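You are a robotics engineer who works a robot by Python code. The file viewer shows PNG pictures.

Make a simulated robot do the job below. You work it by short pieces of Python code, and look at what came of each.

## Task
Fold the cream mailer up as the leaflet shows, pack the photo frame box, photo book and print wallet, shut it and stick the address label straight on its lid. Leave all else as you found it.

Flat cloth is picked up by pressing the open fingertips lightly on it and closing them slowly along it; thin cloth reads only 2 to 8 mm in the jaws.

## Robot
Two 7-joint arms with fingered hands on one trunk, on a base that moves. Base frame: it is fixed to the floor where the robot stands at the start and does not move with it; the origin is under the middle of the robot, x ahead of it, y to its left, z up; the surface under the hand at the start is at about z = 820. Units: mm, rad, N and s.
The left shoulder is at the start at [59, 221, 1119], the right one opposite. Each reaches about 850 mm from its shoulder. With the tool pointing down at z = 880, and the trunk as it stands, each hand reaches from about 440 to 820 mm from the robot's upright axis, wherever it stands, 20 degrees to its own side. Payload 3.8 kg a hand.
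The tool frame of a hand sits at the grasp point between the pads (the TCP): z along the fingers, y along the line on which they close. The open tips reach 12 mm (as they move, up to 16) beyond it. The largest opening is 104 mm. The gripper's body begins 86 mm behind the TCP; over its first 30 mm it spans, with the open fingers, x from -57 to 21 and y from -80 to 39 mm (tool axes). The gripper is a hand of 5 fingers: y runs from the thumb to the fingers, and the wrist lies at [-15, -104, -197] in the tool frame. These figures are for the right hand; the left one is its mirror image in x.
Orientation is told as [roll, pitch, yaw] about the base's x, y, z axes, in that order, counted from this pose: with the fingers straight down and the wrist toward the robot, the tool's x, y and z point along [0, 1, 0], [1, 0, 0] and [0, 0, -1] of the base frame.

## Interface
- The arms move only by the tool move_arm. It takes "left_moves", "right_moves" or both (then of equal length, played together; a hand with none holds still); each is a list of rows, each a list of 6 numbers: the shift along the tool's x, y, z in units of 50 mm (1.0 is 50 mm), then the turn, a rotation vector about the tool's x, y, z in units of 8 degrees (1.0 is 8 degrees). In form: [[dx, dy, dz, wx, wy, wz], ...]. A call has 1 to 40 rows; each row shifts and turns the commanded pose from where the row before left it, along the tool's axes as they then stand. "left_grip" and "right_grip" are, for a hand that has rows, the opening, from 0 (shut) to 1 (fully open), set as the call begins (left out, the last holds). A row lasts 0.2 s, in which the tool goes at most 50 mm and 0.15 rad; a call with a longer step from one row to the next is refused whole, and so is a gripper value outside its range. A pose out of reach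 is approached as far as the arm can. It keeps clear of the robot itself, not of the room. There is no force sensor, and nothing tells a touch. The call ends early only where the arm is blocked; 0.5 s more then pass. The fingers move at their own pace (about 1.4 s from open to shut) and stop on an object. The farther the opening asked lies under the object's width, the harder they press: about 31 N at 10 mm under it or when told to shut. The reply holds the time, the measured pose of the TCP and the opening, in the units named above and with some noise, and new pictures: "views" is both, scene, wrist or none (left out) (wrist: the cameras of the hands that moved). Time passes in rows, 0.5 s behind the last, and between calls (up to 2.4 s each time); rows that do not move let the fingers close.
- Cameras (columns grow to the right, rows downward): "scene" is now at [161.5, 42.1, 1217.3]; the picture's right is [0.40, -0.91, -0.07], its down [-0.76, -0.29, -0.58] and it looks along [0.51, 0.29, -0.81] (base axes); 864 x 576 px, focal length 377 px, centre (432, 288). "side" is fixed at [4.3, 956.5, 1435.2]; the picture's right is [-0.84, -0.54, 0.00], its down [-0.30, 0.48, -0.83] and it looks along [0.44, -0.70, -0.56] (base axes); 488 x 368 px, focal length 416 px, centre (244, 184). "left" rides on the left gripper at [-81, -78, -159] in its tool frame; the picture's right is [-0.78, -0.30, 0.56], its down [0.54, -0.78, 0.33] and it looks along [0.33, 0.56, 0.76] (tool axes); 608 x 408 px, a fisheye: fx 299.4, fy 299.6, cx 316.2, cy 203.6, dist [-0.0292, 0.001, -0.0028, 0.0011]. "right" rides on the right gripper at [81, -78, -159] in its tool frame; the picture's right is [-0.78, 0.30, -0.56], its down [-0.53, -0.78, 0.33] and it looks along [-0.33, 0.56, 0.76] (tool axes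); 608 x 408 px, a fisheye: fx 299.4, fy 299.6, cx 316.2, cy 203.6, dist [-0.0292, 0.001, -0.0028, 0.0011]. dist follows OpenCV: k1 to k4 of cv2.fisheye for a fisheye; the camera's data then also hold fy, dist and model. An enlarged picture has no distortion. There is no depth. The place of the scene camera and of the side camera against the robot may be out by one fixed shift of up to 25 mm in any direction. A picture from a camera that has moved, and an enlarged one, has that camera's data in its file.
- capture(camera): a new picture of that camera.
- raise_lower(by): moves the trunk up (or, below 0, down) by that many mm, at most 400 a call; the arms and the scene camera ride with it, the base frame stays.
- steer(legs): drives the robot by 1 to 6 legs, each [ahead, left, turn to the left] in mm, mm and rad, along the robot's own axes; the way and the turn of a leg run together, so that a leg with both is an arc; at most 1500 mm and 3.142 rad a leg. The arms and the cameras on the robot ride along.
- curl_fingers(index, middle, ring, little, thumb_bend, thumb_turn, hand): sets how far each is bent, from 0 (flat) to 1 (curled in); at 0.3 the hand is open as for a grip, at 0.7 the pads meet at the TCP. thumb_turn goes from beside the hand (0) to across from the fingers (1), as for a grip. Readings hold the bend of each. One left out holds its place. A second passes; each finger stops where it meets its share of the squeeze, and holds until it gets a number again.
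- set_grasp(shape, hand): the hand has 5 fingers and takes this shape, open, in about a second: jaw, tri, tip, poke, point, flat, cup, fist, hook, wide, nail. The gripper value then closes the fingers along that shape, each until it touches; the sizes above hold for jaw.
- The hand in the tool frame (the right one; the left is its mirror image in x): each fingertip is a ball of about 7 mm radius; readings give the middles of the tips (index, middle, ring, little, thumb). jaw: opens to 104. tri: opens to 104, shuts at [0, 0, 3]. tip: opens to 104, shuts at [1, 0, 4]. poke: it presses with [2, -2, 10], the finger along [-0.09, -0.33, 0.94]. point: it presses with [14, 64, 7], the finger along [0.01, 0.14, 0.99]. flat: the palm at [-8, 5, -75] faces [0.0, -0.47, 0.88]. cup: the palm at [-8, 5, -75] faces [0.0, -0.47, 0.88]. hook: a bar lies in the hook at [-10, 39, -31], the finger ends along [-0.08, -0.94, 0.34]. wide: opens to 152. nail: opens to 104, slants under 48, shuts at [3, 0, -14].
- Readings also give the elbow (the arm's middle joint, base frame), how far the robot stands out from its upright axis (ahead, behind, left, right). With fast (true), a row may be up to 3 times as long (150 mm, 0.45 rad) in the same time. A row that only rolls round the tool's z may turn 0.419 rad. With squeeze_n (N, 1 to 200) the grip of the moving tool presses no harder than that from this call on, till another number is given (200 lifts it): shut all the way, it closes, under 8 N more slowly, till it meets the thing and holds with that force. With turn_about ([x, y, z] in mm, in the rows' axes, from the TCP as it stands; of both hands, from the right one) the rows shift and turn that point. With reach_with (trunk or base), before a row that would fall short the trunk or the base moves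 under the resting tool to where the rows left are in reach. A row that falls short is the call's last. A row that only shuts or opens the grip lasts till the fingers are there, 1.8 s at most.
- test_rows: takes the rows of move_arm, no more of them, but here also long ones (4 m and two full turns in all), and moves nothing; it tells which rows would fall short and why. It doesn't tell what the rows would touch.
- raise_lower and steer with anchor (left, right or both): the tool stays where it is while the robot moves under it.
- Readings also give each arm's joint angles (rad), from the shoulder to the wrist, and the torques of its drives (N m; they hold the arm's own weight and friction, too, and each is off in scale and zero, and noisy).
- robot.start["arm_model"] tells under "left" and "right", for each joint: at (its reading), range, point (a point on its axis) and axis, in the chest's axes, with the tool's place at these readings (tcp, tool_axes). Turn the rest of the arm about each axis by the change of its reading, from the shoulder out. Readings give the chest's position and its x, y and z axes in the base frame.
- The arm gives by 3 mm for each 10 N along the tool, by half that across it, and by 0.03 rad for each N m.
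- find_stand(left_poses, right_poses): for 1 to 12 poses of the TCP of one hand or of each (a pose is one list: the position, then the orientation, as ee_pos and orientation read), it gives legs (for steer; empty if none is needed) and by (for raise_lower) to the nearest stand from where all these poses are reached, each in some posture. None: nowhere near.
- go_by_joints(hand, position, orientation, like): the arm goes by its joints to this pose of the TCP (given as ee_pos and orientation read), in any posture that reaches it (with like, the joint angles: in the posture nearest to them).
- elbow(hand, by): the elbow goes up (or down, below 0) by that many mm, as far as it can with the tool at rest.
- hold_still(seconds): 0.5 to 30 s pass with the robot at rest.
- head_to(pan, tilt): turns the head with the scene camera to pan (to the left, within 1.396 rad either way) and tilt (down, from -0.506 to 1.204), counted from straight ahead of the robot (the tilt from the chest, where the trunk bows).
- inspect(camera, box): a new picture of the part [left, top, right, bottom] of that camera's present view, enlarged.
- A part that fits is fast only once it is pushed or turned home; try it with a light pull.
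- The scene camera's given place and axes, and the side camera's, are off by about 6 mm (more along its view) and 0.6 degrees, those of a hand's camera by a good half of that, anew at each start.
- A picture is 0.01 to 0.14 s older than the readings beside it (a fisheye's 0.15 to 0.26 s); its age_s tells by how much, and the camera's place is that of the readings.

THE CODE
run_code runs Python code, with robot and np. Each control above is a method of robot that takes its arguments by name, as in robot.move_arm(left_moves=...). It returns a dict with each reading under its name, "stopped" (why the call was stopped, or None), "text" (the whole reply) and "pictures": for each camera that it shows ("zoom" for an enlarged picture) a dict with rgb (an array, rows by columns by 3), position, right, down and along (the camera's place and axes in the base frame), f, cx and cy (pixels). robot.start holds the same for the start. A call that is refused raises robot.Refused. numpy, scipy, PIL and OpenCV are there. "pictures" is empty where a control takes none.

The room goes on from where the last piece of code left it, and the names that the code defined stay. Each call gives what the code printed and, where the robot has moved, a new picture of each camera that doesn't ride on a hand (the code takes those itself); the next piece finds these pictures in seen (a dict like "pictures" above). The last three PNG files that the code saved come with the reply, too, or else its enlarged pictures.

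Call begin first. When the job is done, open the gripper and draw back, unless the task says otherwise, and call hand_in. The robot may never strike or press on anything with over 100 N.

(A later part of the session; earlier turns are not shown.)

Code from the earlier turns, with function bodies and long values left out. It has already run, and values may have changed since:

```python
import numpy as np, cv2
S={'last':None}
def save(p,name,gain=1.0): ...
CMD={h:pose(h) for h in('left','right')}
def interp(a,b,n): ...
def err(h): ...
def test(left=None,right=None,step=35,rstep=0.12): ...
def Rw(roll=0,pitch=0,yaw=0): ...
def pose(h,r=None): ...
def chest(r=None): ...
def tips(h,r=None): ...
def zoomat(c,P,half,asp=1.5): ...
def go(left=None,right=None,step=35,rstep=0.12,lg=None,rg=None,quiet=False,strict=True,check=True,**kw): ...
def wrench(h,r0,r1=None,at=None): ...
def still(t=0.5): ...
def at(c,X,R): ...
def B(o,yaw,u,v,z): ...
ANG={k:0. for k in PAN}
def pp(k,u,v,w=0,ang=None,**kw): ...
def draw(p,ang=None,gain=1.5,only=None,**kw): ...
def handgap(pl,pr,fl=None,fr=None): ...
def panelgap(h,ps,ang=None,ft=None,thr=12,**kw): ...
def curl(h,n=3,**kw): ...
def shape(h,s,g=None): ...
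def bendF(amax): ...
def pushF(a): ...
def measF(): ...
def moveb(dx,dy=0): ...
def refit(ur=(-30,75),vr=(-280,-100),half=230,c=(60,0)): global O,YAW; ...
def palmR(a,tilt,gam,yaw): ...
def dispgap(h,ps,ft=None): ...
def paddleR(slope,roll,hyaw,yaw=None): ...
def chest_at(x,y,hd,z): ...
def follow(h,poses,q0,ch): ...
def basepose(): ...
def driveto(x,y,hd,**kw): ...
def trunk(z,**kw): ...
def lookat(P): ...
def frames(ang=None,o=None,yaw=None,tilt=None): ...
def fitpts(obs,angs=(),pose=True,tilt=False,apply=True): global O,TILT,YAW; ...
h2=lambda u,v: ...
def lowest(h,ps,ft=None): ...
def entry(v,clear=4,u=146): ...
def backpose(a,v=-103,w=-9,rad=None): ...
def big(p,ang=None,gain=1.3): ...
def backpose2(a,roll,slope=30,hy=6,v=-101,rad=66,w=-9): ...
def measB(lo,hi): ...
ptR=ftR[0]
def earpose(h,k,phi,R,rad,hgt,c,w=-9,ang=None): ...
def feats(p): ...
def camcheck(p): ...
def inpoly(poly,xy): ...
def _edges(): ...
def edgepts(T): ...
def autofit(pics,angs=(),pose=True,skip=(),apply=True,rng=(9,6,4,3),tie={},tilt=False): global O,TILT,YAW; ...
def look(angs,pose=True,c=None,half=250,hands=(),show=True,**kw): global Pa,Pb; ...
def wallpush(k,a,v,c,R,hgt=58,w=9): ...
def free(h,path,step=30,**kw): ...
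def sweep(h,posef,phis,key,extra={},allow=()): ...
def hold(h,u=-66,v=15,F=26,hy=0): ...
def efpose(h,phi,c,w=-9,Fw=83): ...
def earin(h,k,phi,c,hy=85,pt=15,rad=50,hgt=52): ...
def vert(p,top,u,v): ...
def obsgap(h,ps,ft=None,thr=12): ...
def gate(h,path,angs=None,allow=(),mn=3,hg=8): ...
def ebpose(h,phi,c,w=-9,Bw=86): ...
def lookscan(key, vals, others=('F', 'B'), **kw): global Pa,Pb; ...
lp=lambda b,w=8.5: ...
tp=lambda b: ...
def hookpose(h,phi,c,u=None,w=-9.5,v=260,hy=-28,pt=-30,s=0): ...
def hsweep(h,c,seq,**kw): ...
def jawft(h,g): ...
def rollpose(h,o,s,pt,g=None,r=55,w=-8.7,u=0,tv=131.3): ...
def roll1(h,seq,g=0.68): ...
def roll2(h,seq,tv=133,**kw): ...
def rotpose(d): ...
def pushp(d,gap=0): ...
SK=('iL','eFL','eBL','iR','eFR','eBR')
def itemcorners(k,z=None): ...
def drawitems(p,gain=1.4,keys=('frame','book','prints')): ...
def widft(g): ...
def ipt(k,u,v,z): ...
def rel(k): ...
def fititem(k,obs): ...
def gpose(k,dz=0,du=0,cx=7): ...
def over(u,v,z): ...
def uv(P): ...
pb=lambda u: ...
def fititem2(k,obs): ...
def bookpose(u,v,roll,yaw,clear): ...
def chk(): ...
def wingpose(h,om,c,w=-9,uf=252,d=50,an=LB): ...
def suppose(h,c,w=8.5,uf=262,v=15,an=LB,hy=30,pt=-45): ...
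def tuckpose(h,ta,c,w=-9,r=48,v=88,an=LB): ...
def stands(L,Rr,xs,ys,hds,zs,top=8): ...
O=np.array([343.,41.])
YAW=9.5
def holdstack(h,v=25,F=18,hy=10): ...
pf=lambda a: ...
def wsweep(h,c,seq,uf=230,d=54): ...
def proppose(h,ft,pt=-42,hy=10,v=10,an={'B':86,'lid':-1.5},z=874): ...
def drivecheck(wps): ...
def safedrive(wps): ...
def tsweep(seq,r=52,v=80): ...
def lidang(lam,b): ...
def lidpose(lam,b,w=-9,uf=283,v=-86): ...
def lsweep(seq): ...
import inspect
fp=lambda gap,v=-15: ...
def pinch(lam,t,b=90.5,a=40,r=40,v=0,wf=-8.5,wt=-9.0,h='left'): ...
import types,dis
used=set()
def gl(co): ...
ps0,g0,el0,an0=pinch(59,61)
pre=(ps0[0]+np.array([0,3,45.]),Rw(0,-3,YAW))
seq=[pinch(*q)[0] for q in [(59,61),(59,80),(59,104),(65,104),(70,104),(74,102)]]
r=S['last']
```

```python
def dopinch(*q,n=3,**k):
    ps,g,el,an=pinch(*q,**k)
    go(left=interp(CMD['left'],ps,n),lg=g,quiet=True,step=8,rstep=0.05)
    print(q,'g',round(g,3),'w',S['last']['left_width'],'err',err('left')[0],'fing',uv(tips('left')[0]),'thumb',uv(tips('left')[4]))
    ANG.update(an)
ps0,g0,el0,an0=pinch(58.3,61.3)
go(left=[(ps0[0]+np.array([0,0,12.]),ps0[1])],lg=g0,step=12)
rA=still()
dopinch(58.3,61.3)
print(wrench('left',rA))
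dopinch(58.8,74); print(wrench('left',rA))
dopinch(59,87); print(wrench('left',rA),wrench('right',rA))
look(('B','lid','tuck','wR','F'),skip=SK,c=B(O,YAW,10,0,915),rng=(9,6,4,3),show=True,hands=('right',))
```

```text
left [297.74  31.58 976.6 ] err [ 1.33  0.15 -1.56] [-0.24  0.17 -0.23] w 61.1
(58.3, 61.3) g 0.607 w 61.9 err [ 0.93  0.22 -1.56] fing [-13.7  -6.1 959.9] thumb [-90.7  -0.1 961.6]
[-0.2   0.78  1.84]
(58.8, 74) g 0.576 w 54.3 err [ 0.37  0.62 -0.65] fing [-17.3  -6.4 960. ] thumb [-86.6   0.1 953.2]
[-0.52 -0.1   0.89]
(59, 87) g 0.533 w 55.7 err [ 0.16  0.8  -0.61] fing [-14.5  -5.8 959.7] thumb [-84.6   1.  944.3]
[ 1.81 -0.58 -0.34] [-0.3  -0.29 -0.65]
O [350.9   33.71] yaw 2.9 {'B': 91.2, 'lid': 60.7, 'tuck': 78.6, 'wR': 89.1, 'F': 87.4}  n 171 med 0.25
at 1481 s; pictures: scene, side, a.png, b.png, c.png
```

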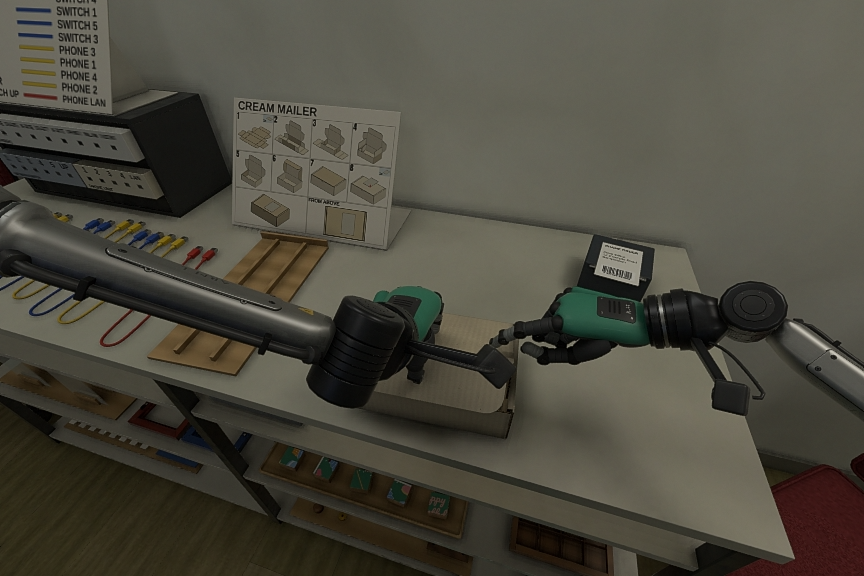

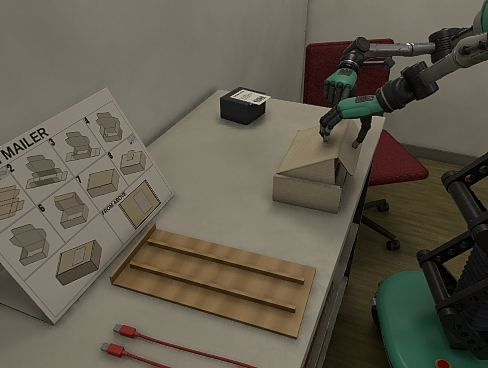

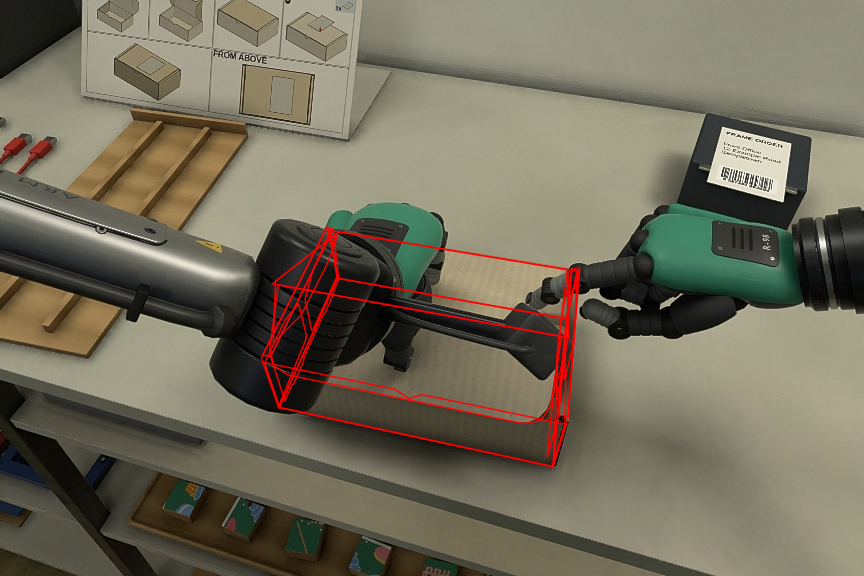

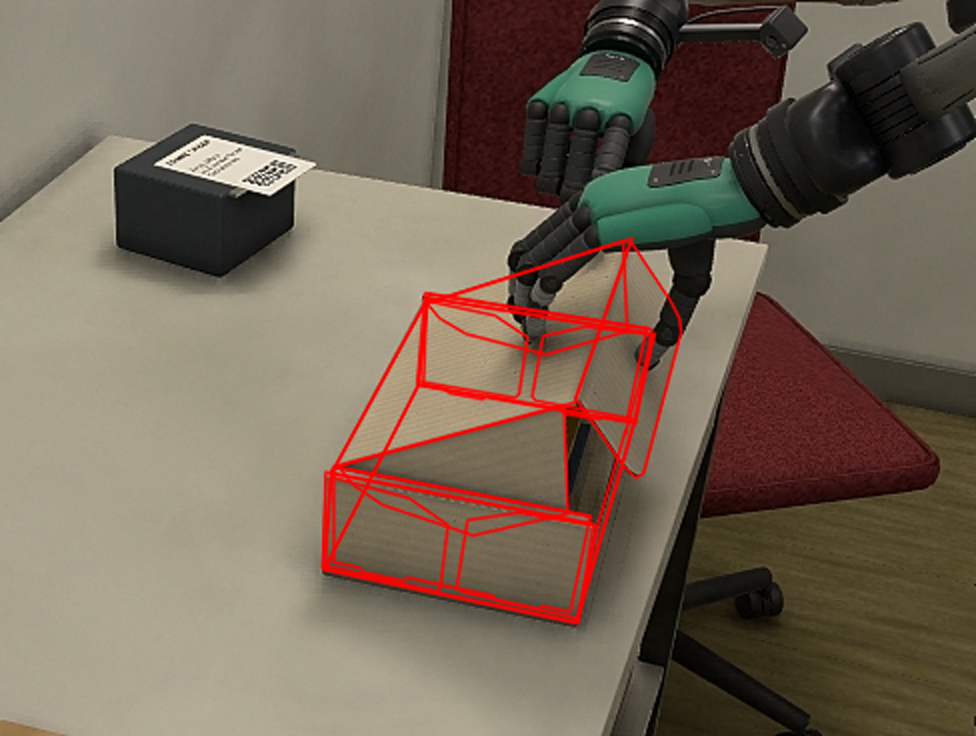

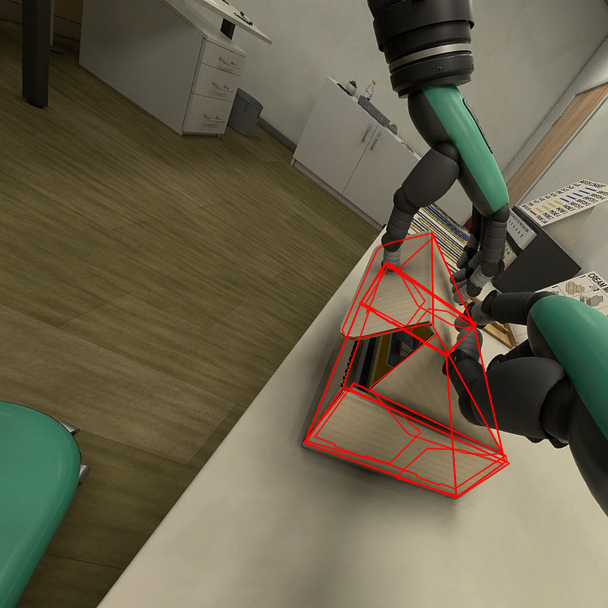

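```python
def contacts():
    T=frames(); t=tips('left'); Rl,tl=T['lid']; Rk,tk=T['tuck']
    lf=((t[0]+t[1])/2-tl)@Rl; lt=(t[4]-tk)@Rk
    k=dict(a=305-lf[0],r=lt[0]-305,wf=lf[2],wt=lt[2],v=lt[1],b=ANG['B'])
    print({a:round(float(b),1) for a,b in k.items()},'lam',round(ANG['B']+ANG['lid']-90,1),'tip',uv(pp('tuck',372,0,0)),'Ftop',uv(pp('F',-152,50,0)))
    return k
still(0.5); k=contacts(); print(S['last']['left_width'],S['last']['left_fingertips'])
for q in [(61.9,78.6),(61,92),(60,104)]:
    ps,g,el,an=pinch(*q,**k); print(q,ps[0],g,el)
print(CMD['left'][0])
```

```text
{'a': 41.2, 'r': 33.8, 'wf': -12.4, 'wt': -6.3, 'v': 1.2, 'b': 91.2} lam 61.8 tip [-101.    -0.   915.5] Ftop [-82.3  50.  895.4]
54.6 [[-6.7, 35.0, 4.0], [10.1, 34.6, 4.1], [27.2, 31.0, 0.9], [42.9, 33.0, -12.3], [-0.1, -35.1, 2.4]]
(61.9, 78.6) [299.99  32.31 955.31] 0.5317016479114659 11.75555157545694
(61, 92) [303.45  32.57 954.42] 0.48997134930678365 16.507370482191142
(60, 104) [307.2   32.85 954.54] 0.44559689626860804 20.453444158847585
[299.26  31.71 956.61]
at 1482 s; pictures: scene, side
```

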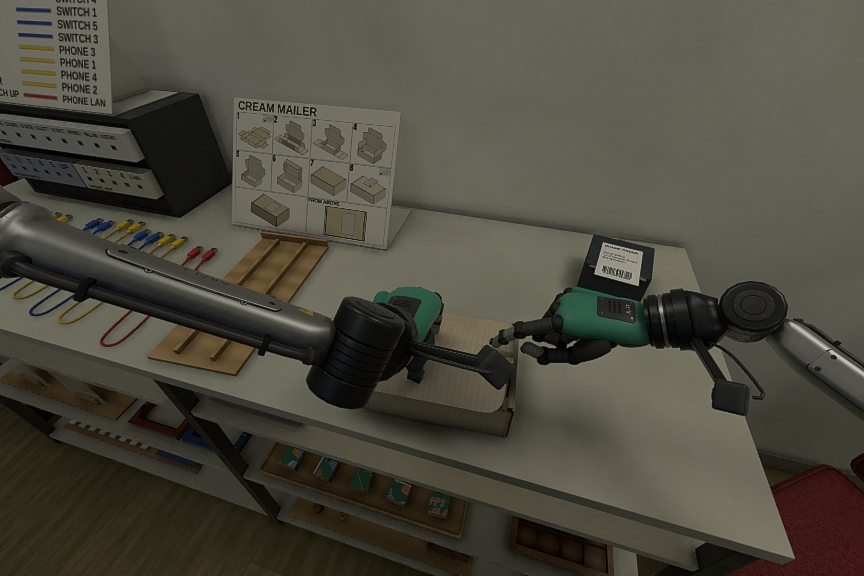

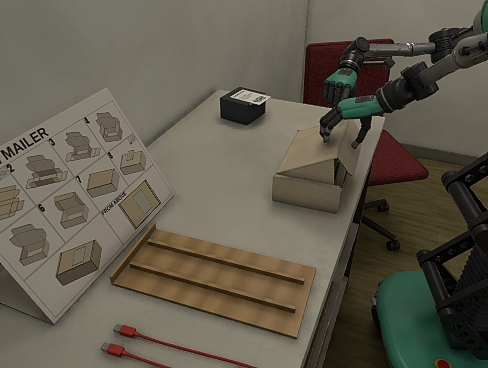

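```python
k.update(wf=-9.5,wt=-6.8)
dopinch(61,92,**k); still(0.5); print(wrench('left',rA),wrench('right',rA))
look(('B','lid','tuck'),skip=SK,c=B(O,YAW,10,0,915),rng=(9,6,4,3),show=True,hands=('right',))
k2=contacts()
```

```text
(61, 92) g 0.474 w 49.3 err [ 0.56 -0.49 -1.44] fing [-16.   -6.6 955.2] thumb [-79.    1.3 940.8]
[ 3.97 -0.92 -2.12] [-0.33 -0.18 -0.57]
O [362.    33.91] yaw 4.1 {'B': 91.1, 'lid': 63.1, 'tuck': 75.1}  n 167 med 0.24
{'a': 33.3, 'r': 34.8, 'wf': -8.8, 'wt': -10.1, 'v': 3.0, 'b': 91.1} lam 64.2 tip [-104.7   -0.   910.7] Ftop [-82.3  50.  895.4]
at 1483 s; pictures: scene, side, a.png, b.png, c.png
```

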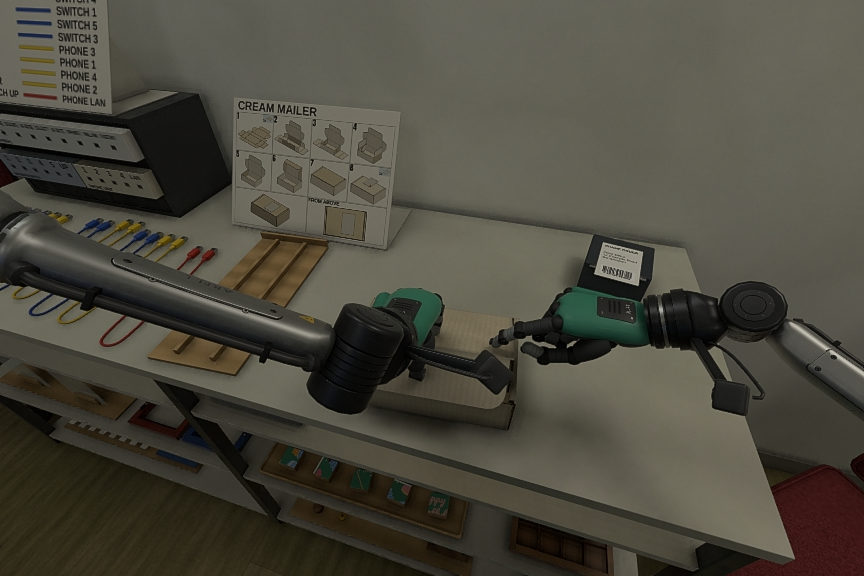

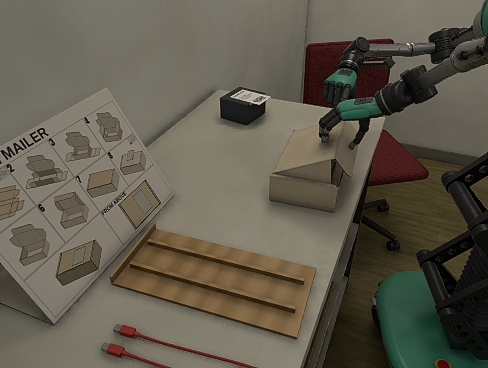

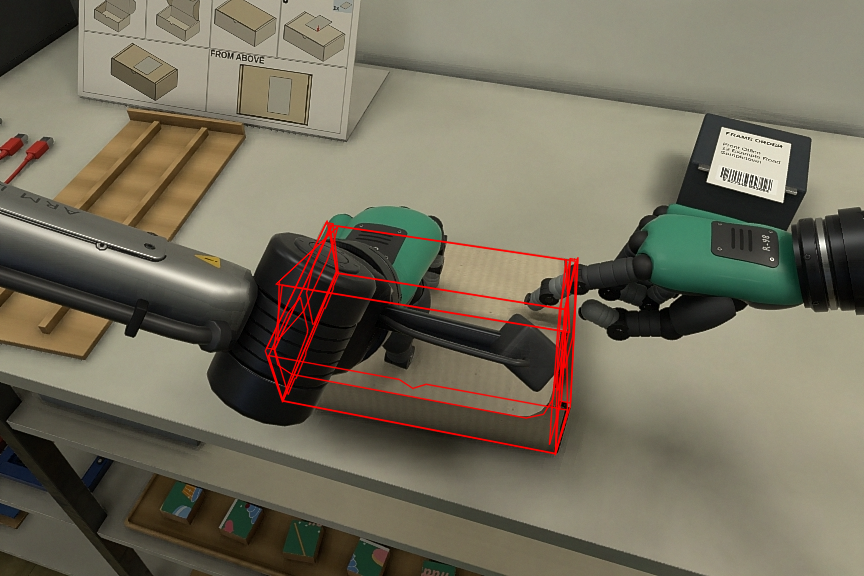

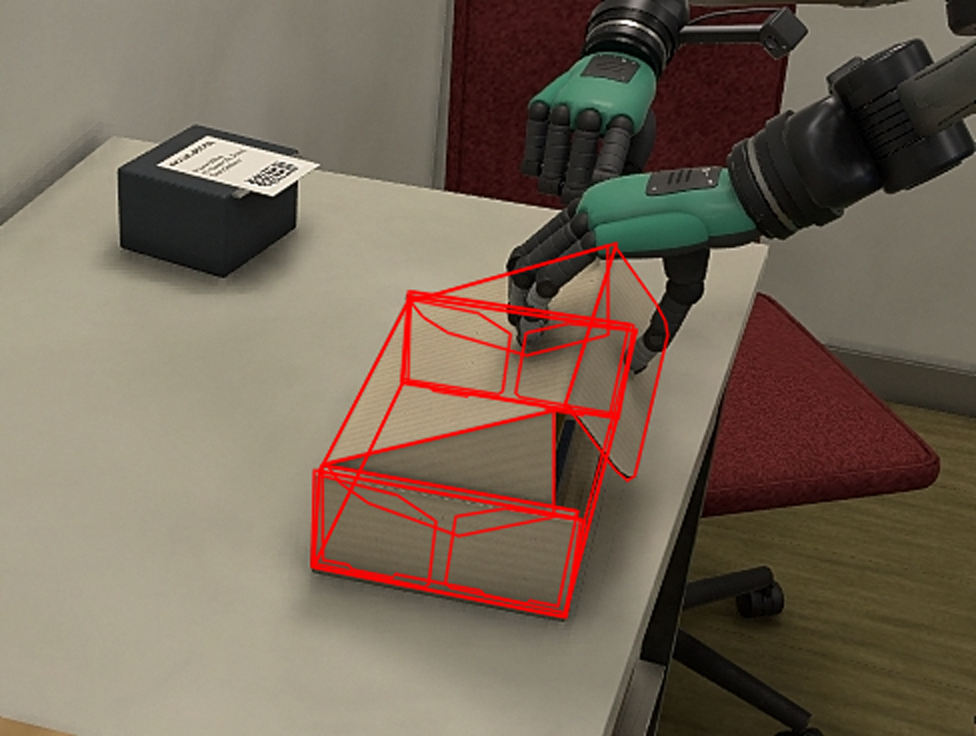

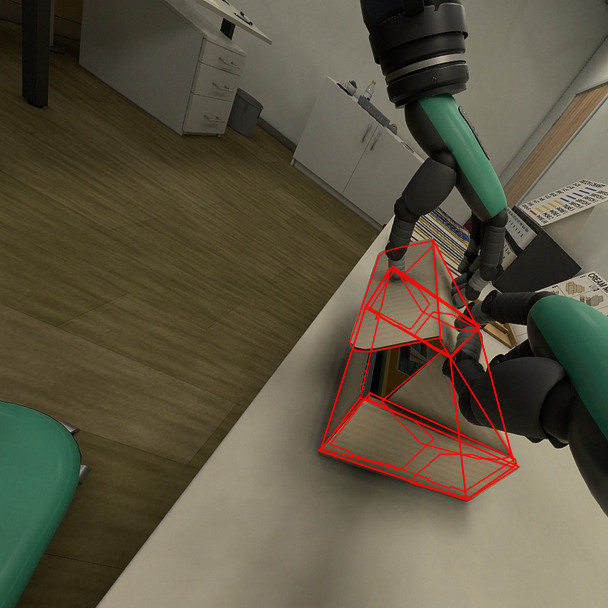

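```python
def bp(gap,v=-60,z=872,yw=100,pt=-25,roll=0): return at(ptR,B(O,YAW,88.0+gap,v,z),Rw(roll,pt,YAW+yw))
r=S['last']; print(r['right_fingertips'],ptR)
for v in(-40,-60,-80):
  for yw,pt in((100,-25),(92,-25),(85,-25),(92,-10),(80,-10),(70,0)):
    ps=bp(0,v,872,yw,pt); f=follow('right',interp(CMD['right'],ps,4),r['right_joint angles'],chest(r))[-1]
    print(v,yw,pt,f[0],round(f[1],2),f[2],panelgap('right',ps,thr=5),obsgap('right',ps,thr=15))
```

```text
[[14.6, 62.0, 0.0], [-10.0, -7.3, -56.9], [-24.8, -10.0, -62.3], [-36.8, -10.3, -67.5], [16.6, 31.3, -27.3]] [13.9 63.8  0.4]
-40 100 -25 False 0.38 [ 1.08  0.29 -0.66  0.42  1.82 -1.41 -1.76] {'B': (0.5, [15, 62, 0]), 'lid': (3.7, [13, 62, -22])} {}
-40 92 -25 True 0.69 [ 0.92  0.39 -0.6   0.72  1.8  -1.26 -1.58] {'B': (-5.7, [20, 8, -31]), 'lid': (2.1, [13, 62, -22]), 'eBR': (-2.9, [19, -6, -45]), 'oR': (-5.2, [19, -6, -45]), 'sR': (2.1, [18, -13, -53]), 'iR': (-2.4, [19, 1, -38])} {}
-40 85 -25 True 0.88 [ 0.78  0.48 -0.57  0.99  1.77 -1.11 -1.41] {'B': (-10.0, [19, 16, -29]), 'lid': (0.7, [13, 60, -29]), 'eBR': (-10.5, [19, -6, -45]), 'wR': (-1.2, [19, 1, -38]), 'oR': (-11.2, [19, -6, -45]), 'sR': (-2.0, [18, -13, -53]), 'iR': (-8.4, [19, 1, -38])} {}
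-40 92 -10 True 0.76 [ 0.98  0.45 -0.73  0.91  1.59 -1.25 -1.29] {'B': (-5.5, [20, 8, -31]), 'lid': (-5.2, [20, 8, -31]), 'eBR': (3.9, [19, -6, -45]), 'wR': (-1.3, [19, 1, -38]), 'oR': (-0.5, [19, -6, -45]), 'sR': (-0.9, [19, 1, -38]), 'iR': (-0.9, [19, 1, -38])} {}
-40 80 -10 True 0.94 [ 0.84  0.57 -0.71  1.21  1.49 -1.07 -0.97] {'B': (-8.7, [17, 31, -27]), 'lid': (-10.6, [19, 1, -38]), 'eBR': (2.9, [19, -6, -45]), 'wR': (-6.0, [19, 1, -38]), 'oR': (-2.2, [18, -13, -53]), 'sR': (-4.2, [19, -6, -45]), 'iR': (-4.2, [19, -6, -45])} {}
-40 70 0 True 0.91 [ 0.88  0.61 -0.81  1.38  1.24 -1.1  -0.54] {'B': (-3.8, [17, 31, -27]), 'lid': (-10.3, [20, 8, -31]), 'wR': (3.5, [18, -13, -53])} {}
-60 100 -25 False 0.34 [ 1.1   0.31 -0.64  0.37  1.81 -1.45 -1.8 ] {'B': (0.5, [15, 62, 0]), 'lid': (3.7, [13, 62, -22]), 'eBR': (3.5, [20, 8, -31]), 'oR': (1.3, [20, 8, -31])} {}
-60 92 -25 True 0.7 [ 0.91  0.43 -0.59  0.73  1.81 -1.29 -1.59] {'B': (-5.0, [20, 8, -31]), 'lid': (2.1, [13, 62, -22]), 'eBR': (-5.0, [20, 8, -31]), 'oR': (-7.3, [20, 8, -31]), 'iR': (-1.4, [19, 16, -29])} {}
-60 85 -25 True 0.87 [ 0.76  0.52 -0.56  0.99  1.79 -1.13 -1.42] {'B': (-10.0, [19, 16, -29]), 'lid': (0.7, [13, 60, -29]), 'eBR': (-9.8, [20, 8, -31]), 'wR': (3.0, [19, 16, -29]), 'oR': (-10.9, [20, 8, -31]), 'iR': (-8.2, [19, 16, -29])} {}
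-60 92 -10 True 0.74 [ 0.96  0.49 -0.71  0.93  1.6  -1.27 -1.31] {'B': (-5.5, [20, 8, -31]), 'lid': (-2.8, [19, 16, -29]), 'eBR': (-5.4, [20, 8, -31]), 'wR': (-0.9, [19, 16, -29]), 'oR': (-7.2, [20, 8, -31]), 'sR': (-3.3, [20, 8, -31]), 'iR': (-3.1, [20, 8, -31])} {}
-60 80 -10 True 0.92 [ 0.82  0.61 -0.69  1.23  1.52 -1.09 -1.  ] {'B': (-8.7, [17, 31, -27]), 'lid': (-8.5, [17, 31, -27]), 'eBR': (-8.3, [20, 8, -31]), 'wR': (-8.7, [19, 16, -29]), 'oR': (-7.3, [19, 1, -38]), 'sR': (-7.3, [19, 1, -38]), 'iR': (-8.9, [20, 8, -31])} {}
-60 70 0 True 0.9 [ 0.86  0.65 -0.78  1.4   1.27 -1.1  -0.57] {'B': (-3.8, [17, 31, -27]), 'lid': (-10.3, [20, 8, -31]), 'eBR': (4.8, [20, 8, -31]), 'wR': (-9.3, [20, 8, -31]), 'oR': (2.1, [20, 8, -31]), 'sR': (-3.8, [20, 8, -31]), 'iR': (-3.8, [20, 8, -31])} {}
-80 100 -25 False 0.3 [ 1.11  0.32 -0.62  0.33  1.8  -1.49 -1.83] {'B': (0.5, [15, 62, 0]), 'lid': (3.7, [13, 62, -22]), 'eBR': (4.6, [17, 31, -27]), 'oR': (2.6, [17, 31, -27])} {}
-80 92 -25 True 0.69 [ 0.9   0.46 -0.58  0.74  1.82 -1.31 -1.6 ] {'B': (-1.1, [17, 31, -27]), 'lid': (2.1, [13, 62, -22]), 'eBR': (-1.1, [17, 31, -27]), 'oR': (-3.2, [17, 31, -27]), 'iR': (1.8, [17, 31, -27])} {}
-80 85 -25 True 0.85 [ 0.75  0.55 -0.54  1.    1.81 -1.16 -1.44] {'B': (-6.1, [17, 31, -27]), 'lid': (0.7, [13, 60, -29]), 'eBR': (-6.1, [17, 31, -27]), 'oR': (-7.7, [17, 31, -27]), 'sR': (4.9, [17, 31, -27]), 'iR': (-2.5, [17, 31, -27])} {}
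-80 92 -10 True 0.72 [ 0.95  0.52 -0.7   0.94  1.62 -1.29 -1.33] {'B': (-1.2, [18, 24, -28]), 'lid': (0.2, [17, 31, -27]), 'eBR': (-1.2, [18, 24, -28]), 'wR': (1.9, [17, 31, -27]), 'oR': (-3.9, [18, 24, -28]), 'sR': (-0.2, [18, 24, -28]), 'iR': (-0.2, [17, 31, -27])} {}
-80 80 -10 True 0.9 [ 0.79  0.64 -0.67  1.24  1.55 -1.1  -1.03] {'B': (-8.7, [17, 31, -27]), 'lid': (-5.9, [17, 31, -27]), 'eBR': (-7.6, [18, 24, -28]), 'wR': (-4.8, [17, 31, -27]), 'oR': (-9.2, [18, 24, -28]), 'sR': (-5.8, [18, 24, -28]), 'iR': (-7.9, [17, 31, -27])} {}
-80 70 0 True 0.9 [ 0.83  0.7  -0.76  1.42  1.3  -1.11 -0.6 ] {'B': (-3.8, [17, 31, -27]), 'lid': (-6.7, [17, 31, -27]), 'eBR': (0.1, [18, 24, -28]), 'wR': (-6.0, [17, 31, -27]), 'oR': (-5.5, [19, 16, -29]), 'sR': (-6.8, [18, 24, -28]), 'iR': (-6.7, [18, 24, -28])} {}
at 1483 s; pictures: none, as the robot has not moved
```

```python
fj=jawft('right',1.0)
def bp(gap,v=-40,z=874,yw=78,pt=-8,roll=0): return at(fj[0],B(O,YAW,88.0+gap,v,z),Rw(roll,pt,YAW+yw))
for v in(-25,-35,-45):
  for yw,pt in((85,-15),(78,-8),(70,-8),(70,0)):
    ps=bp(0,v,874,yw,pt); f=follow('right',interp(CMD['right'],ps,4),r['right_joint angles'],chest(r))[-1]
    print(v,yw,pt,f[0],round(f[1],2),f[2][3],panelgap('right',ps,None,fj,thr=10),round(handgap(pose('left'),ps,None,fj)))
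```

```text
-25 85 -15 True 0.91 1.1169645111465947 {'B': (-0.7, [8, 57, -19]), 'lid': (-0.7, [8, 57, -19]), 'eBR': (4.0, [6, -46, -51]), 'oR': (1.3, [6, -46, -51]), 'sR': (1.3, [6, -46, -51]), 'iR': (8.3, [6, -46, -51])} 107
-25 78 -8 True 0.95 1.2808998195499253 {'B': (-0.9, [8, 57, -19]), 'lid': (-0.9, [8, 57, -19]), 'eBR': (4.2, [5, -51, -34]), 'wR': (8.7, [6, -46, -51]), 'oR': (2.5, [5, -51, -34]), 'sR': (2.5, [5, -51, -34]), 'iR': (8.1, [6, -46, -51])} 99
-25 70 -8 True 1.01 1.4188979923217668 {'B': (-1.5, [8, 57, -19]), 'lid': (-1.5, [8, 57, -19]), 'eBR': (0.2, [5, -51, -34]), 'wR': (2.4, [6, -46, -51]), 'oR': (-1.7, [5, -51, -34]), 'sR': (-1.6, [5, -51, -34]), 'iR': (5.1, [6, -46, -51])} 92
-25 70 0 True 0.91 1.3808597794627444 {'B': (-0.4, [8, 57, -19]), 'lid': (-0.4, [8, 57, -19]), 'eBR': (1.1, [4, -56, -18]), 'wR': (5.5, [5, -51, -34]), 'oR': (-1.1, [5, -54, -26]), 'sR': (-1.1, [5, -54, -26]), 'iR': (5.1, [5, -54, -26])} 89
-35 85 -15 True 0.9 1.126664702509361 {'B': (-0.7, [8, 57, -19]), 'lid': (-0.7, [8, 57, -19])} 112
-35 78 -8 True 0.95 1.2920224255911246 {'B': (-0.9, [8, 57, -19]), 'lid': (-0.9, [8, 57, -19])} 104
-35 70 -8 True 1.03 1.4298683933707519 {'B': (-1.5, [8, 57, -19]), 'lid': (-1.5, [8, 57, -19]), 'eBR': (9.5, [5, -51, -34]), 'oR': (7.3, [6, -46, -51]), 'sR': (7.3, [6, -46, -51])} 98
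-35 70 0 True 0.9 1.3951743049241383 {'B': (-0.4, [8, 57, -19]), 'lid': (-0.4, [8, 57, -19]), 'oR': (8.0, [5, -54, -26]), 'sR': (8.0, [5, -54, -26])} 94
-45 85 -15 True 0.89 1.1350200371026378 {'B': (-0.7, [8, 57, -19]), 'lid': (-0.7, [8, 57, -19])} 117
-45 78 -8 True 0.94 1.3019350027066283 {'B': (-0.9, [8, 57, -19]), 'lid': (-0.9, [8, 57, -19])} 110
-45 70 -8 True 1.03 1.4397111927414947 {'B': (-1.5, [8, 57, -19]), 'lid': (-1.5, [8, 57, -19])} 105
-45 70 0 True 0.9 1.4078497526230853 {'B': (-0.4, [8, 57, -19]), 'lid': (-0.4, [8, 57, -19])} 100
at 1483 s; pictures: none, as the robot has not moved
```

```python
pr_,Rr_=CMD['right']
up=(pr_+np.array([45,-25,35.]),Rw(0,-18,YAW+80))
free('right',[(pr_+np.array([8,-4,14.]),Rr_),up],step=20,allow=('lid',))
shape('right','jaw',1.0)
look(('B','lid','tuck'),skip=SK,c=B(O,YAW,10,0,915),rng=(6,4,3),show=False,hands=('right',))
free('right',[bp(20,-42,950),bp(12,-40,905),bp(7,-40,874)],step=20)
look(('B','lid','tuck'),skip=SK,c=B(O,YAW,10,0,915),rng=(6,4,3),show=True,hands=('right',))
print(uv(tips('right')[0])); k2=contacts()
```

```text
right [ 379.34 -136.14  978.7 ] err [0.15 0.76 1.31] [ 0.1  -0.01  0.3 ] w 96.1
right jaw [0.31, 0.3, 0.3, 0.3, 0.3, 0.97] [[6.8, 59.1, 1.8], [-10.7, 58.5, 4.6], [-27.2, 59.3, 0.2], [-42.8, 56.9, -19.2], [-0.6, -59.7, 2.6]]
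O [361.46  34.04] yaw 3.8 {'B': 91.3, 'lid': 62.4, 'tuck': 74.2}  n 150 med 0.23
right [455.98 -58.49 870.  ] err [-1.29 -0.11  0.87] [ 0.17 -0.2   0.13] w 101.6
O [361.91  34.58] yaw 4.1 {'B': 91.1, 'lid': 62.7, 'tuck': 76.0}  n 141 med 0.21
[ 92.9 -40.7 876.6]
{'a': 33.2, 'r': 35.5, 'wf': -8.3, 'wt': -8.1, 'v': 2.5, 'b': 91.1} lam 63.8 tip [-103.8    0.   911.1] Ftop [-82.3  50.  895.4]
at 1491 s; pictures: scene, side, a.png, b.png, c.png
```

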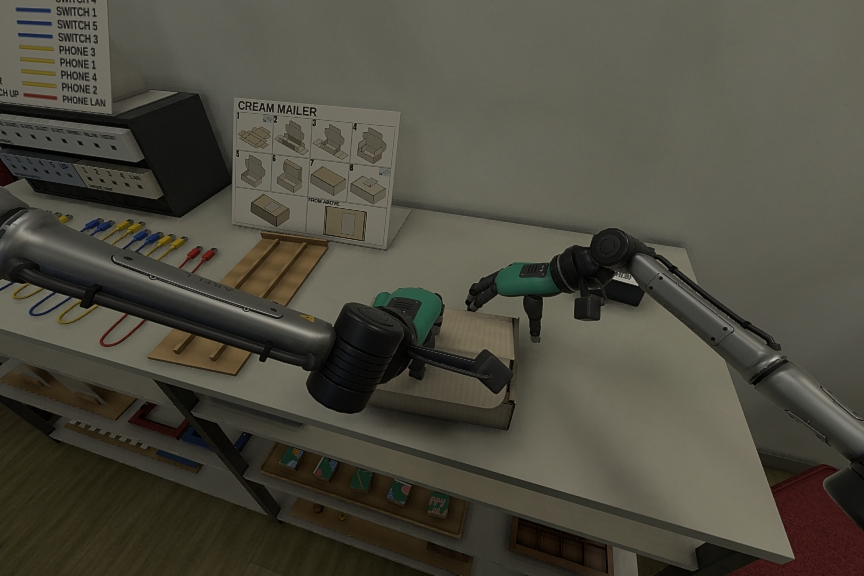

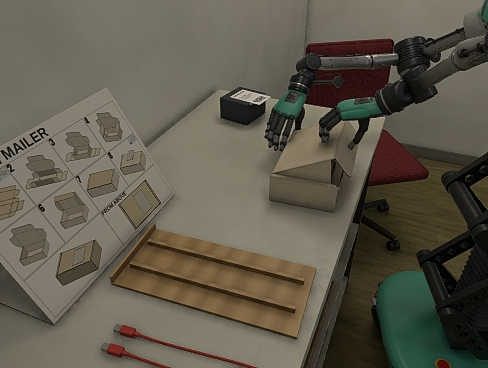

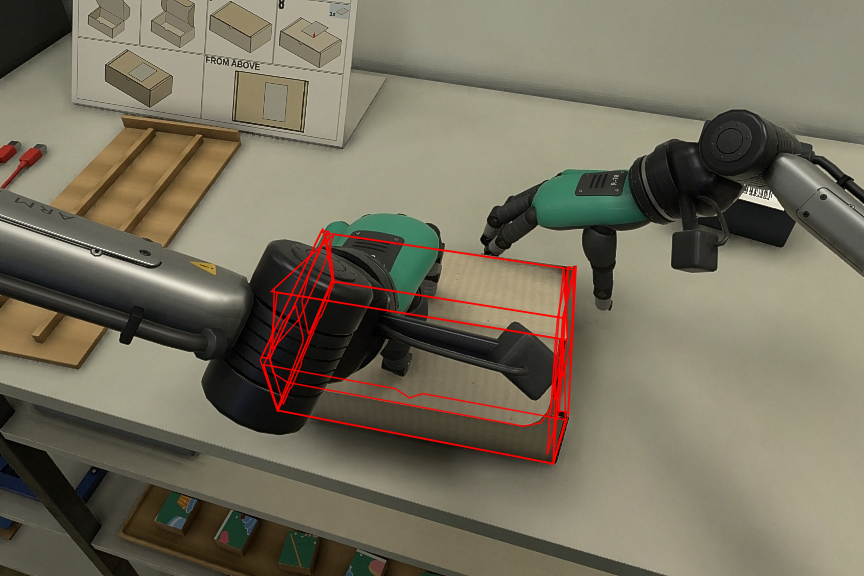

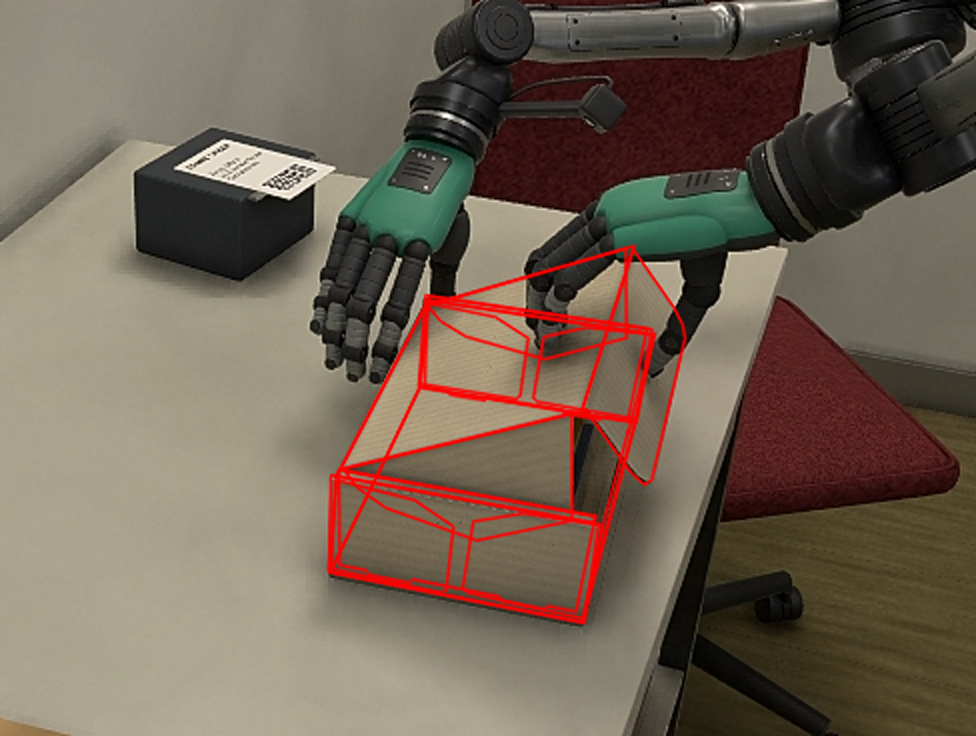

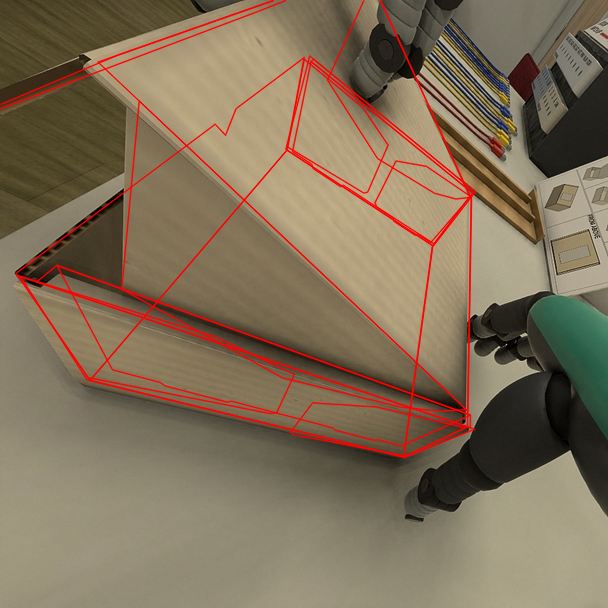

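```python
go(right=[bp(0.5,-40,874)],step=4)
k=dict(k2); k.update(wf=-9.0,wt=-8.3,v=2.5)
rA=still()
def dopinch(*q,n=3,hold=2,**k):
    ps,g,el,an=pinch(*q,**k)
    go(left=interp(CMD['left'],ps,n)+[ps]*hold,lg=g,quiet=True,step=8,rstep=0.05)
    print(q,'g',round(g,3),'w',S['last']['left_width'],'err',err('left')[0],'fing',uv(tips('left')[0]),'thumb',uv(tips('left')[4]))
    ANG.update(an)
print([round(pinch(*q,**k)[1],3) for q in[(63.8,76),(60.5,90),(60,104)]])
dopinch(60.5,90,**k); still(0.5); print(wrench('left',rA),wrench('right',rA))
look(('B','lid','tuck'),skip=SK,c=B(O,YAW,10,0,915),rng=(9,6,4,3),show=True,hands=('right',))
k2=contacts()
```

```text
right [451.91 -57.38 869.8 ] err [0.13 0.36 0.67] [ 0.17 -0.2  -0.37] w 101.6
[0.482, 0.444, 0.399]
(60.5, 90) g 0.444 w 44.5 err [ 0.18  1.96 -1.83] fing [-24.2  -0.6 959.6] thumb [-82.1   4.5 941.6]
[-0.79  0.54  0.89] [0.84 1.14 1.22]
O [361.01  33.41] yaw 2.3 {'B': 91.3, 'lid': 60.2, 'tuck': 87.0}  n 128 med 0.28
{'a': 35.0, 'r': 34.3, 'wf': -8.8, 'wt': -6.1, 'v': 3.7, 'b': 91.3} lam 61.5 tip [-93.1   0.  910.8] Ftop [-82.3  50.  895.4]
at 1494 s; pictures: scene, side, a.png, b.png, c.png
```

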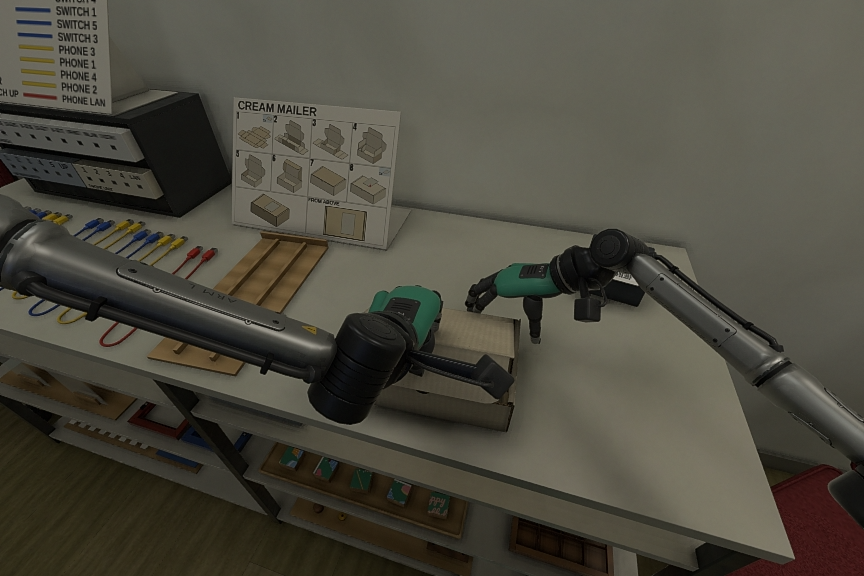

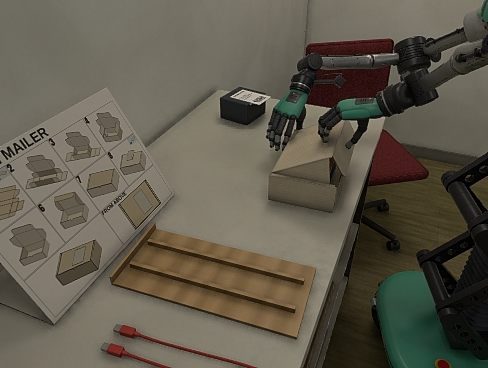

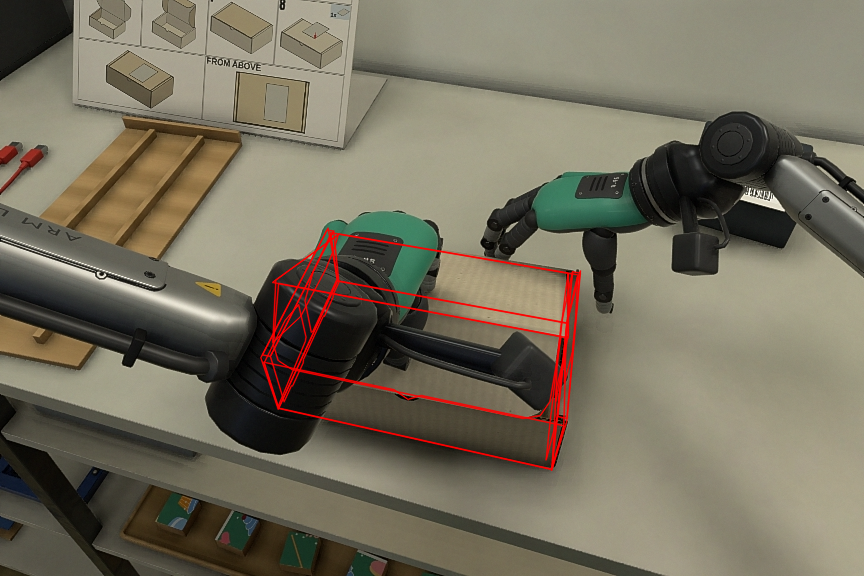

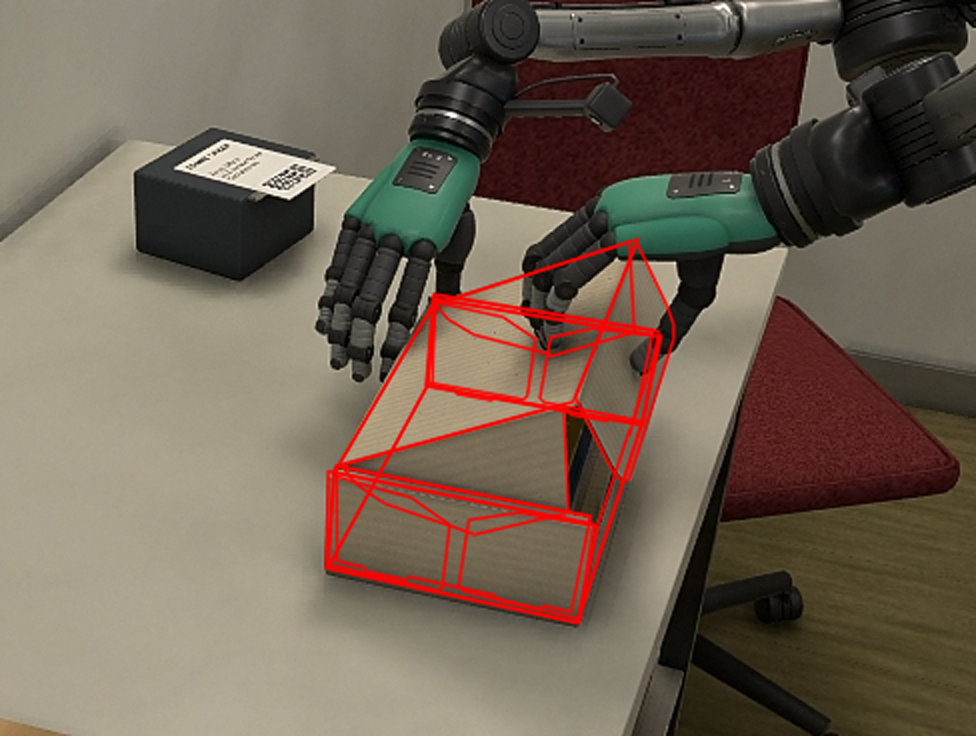

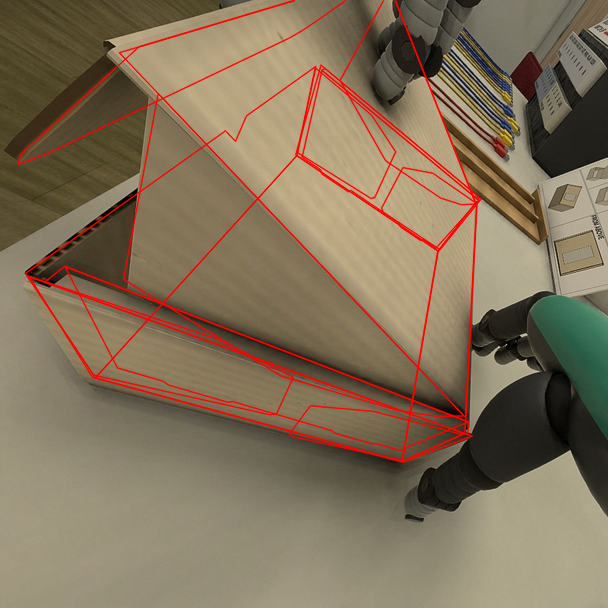

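```python
k=dict(k2); k.update(wf=-9.0,wt=-6.5)
dopinch(60,104,**k); still(0.5); print(wrench('left',rA),wrench('right',rA))
look(('B','lid','tuck'),skip=SK,c=B(O,YAW,10,0,915),rng=(9,6,4,3),show=False,hands=('right',))
k2=contacts()
pz=zoomat('side',B(O,YAW,-60,80,915),90); save(np.hstack([pz['rgb'],draw(pz)]),'a.png',1.2)
pz=zoomat('right',B(O,YAW,-70,-105,915),60); save(pz['rgb'],'b.png',1.5)
pz=zoomat('scene',B(O,YAW,-70,-40,905),100); save(pz['rgb'],'c.png',1.9)
```

```text
(60, 104) g 0.389 w 41.6 err [ 0.02  0.2  -0.75] fing [-21.5  -2.2 961.1] thumb [-74.4   4.3 939. ]
[ 0.39 -0.25 -0.26] [0.59 0.85 1.48]
O [362.64  34.63] yaw 2.2 {'B': 92.0, 'lid': 58.8, 'tuck': 98.9}  n 144 med 0.26
{'a': 34.9, 'r': 35.4, 'wf': -9.8, 'wt': -7.1, 'v': 3.2, 'b': 92.0} lam 60.8 tip [-81.1  -0.  906.8] Ftop [-82.3  50.  895.4]
at 1496 s; pictures: scene, side, a.png, b.png, c.png
```

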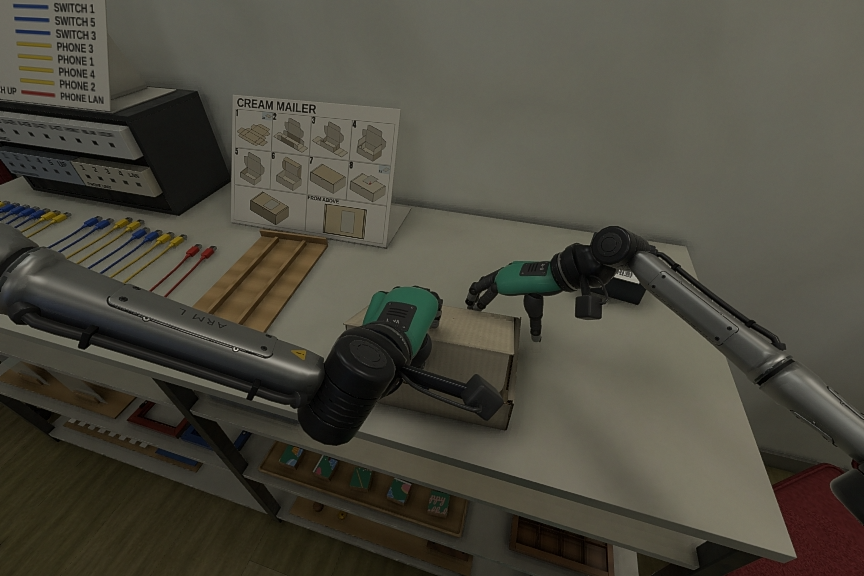

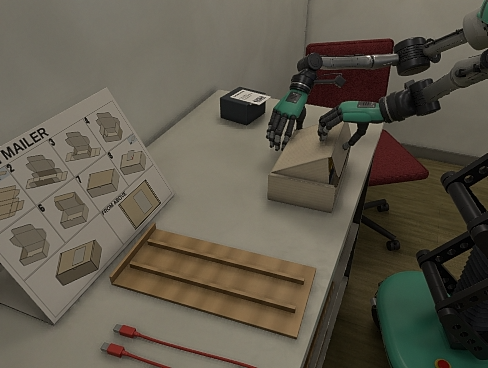

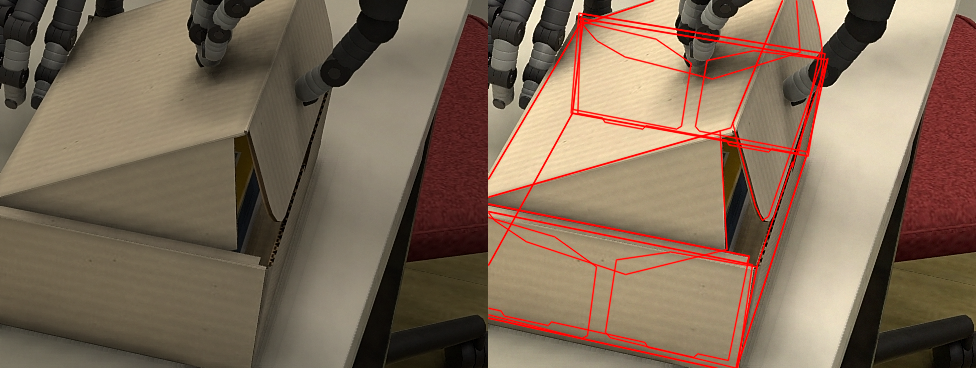

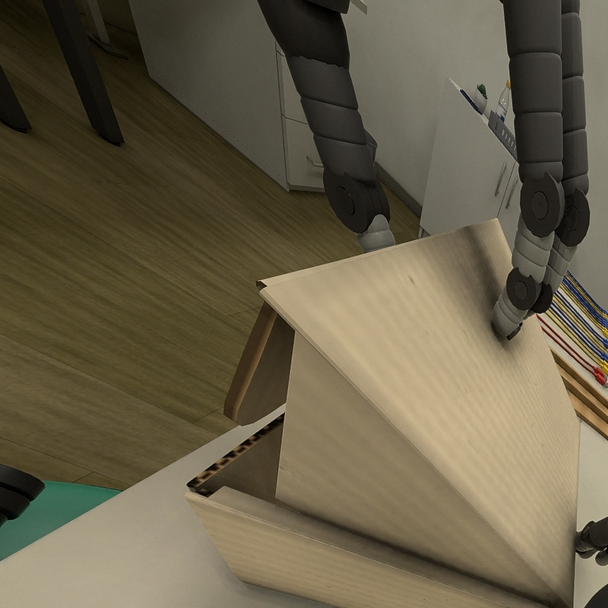

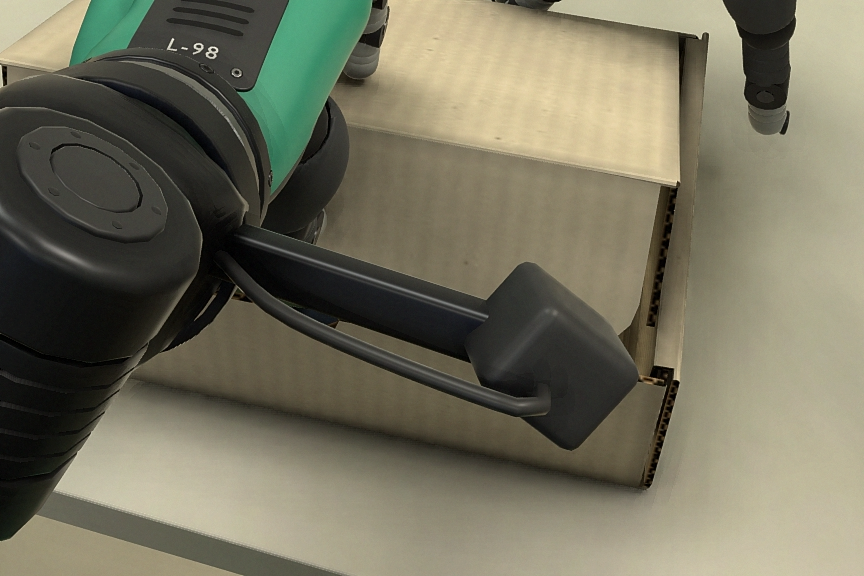

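```python
eu=np.array([np.cos(np.radians(YAW)),np.sin(np.radians(YAW)),0]); ez=np.array([0,0,1.])
pl_,Rl_=CMD['left']
go(left=[(pl_+3.6*eu-1.6*ez,Rl_)],step=1.5); still(0.5)
ANG['tuck']+=5
look(('B','lid','tuck'),skip=SK,c=B(O,YAW,10,0,915),rng=(6,4,3),show=False,hands=('right',))
k2=contacts()
def views():
    pz=zoomat('side',B(O,YAW,-60,80,905),80); save(np.hstack([pz['rgb'],draw(pz)]),'a.png',1.2)
    pz=zoomat('right',B(O,YAW,-70,-105,905),45); save(pz['rgb'],'b.png',1.5)
    pz=zoomat('left',B(O,YAW,-80,-10,895),110); save(pz['rgb'],'c.png',1.5)
views()
```

```text
left [316.65  35.95 950.7 ] err [ 0.11  0.24 -2.05] [-0.02  0.61  0.03] w 40.6
O [363.9   35.51] yaw 2.0 {'B': 91.8, 'lid': 59.8, 'tuck': 107.2}  n 132 med 0.2
{'a': 38.2, 'r': 33.0, 'wf': -9.7, 'wt': -6.4, 'v': 1.9, 'b': 91.8} lam 61.6 tip [-71.7  -0.  902.1] Ftop [-82.3  50.  895.4]
at 1498 s; pictures: scene, side, a.png, b.png, c.png
```

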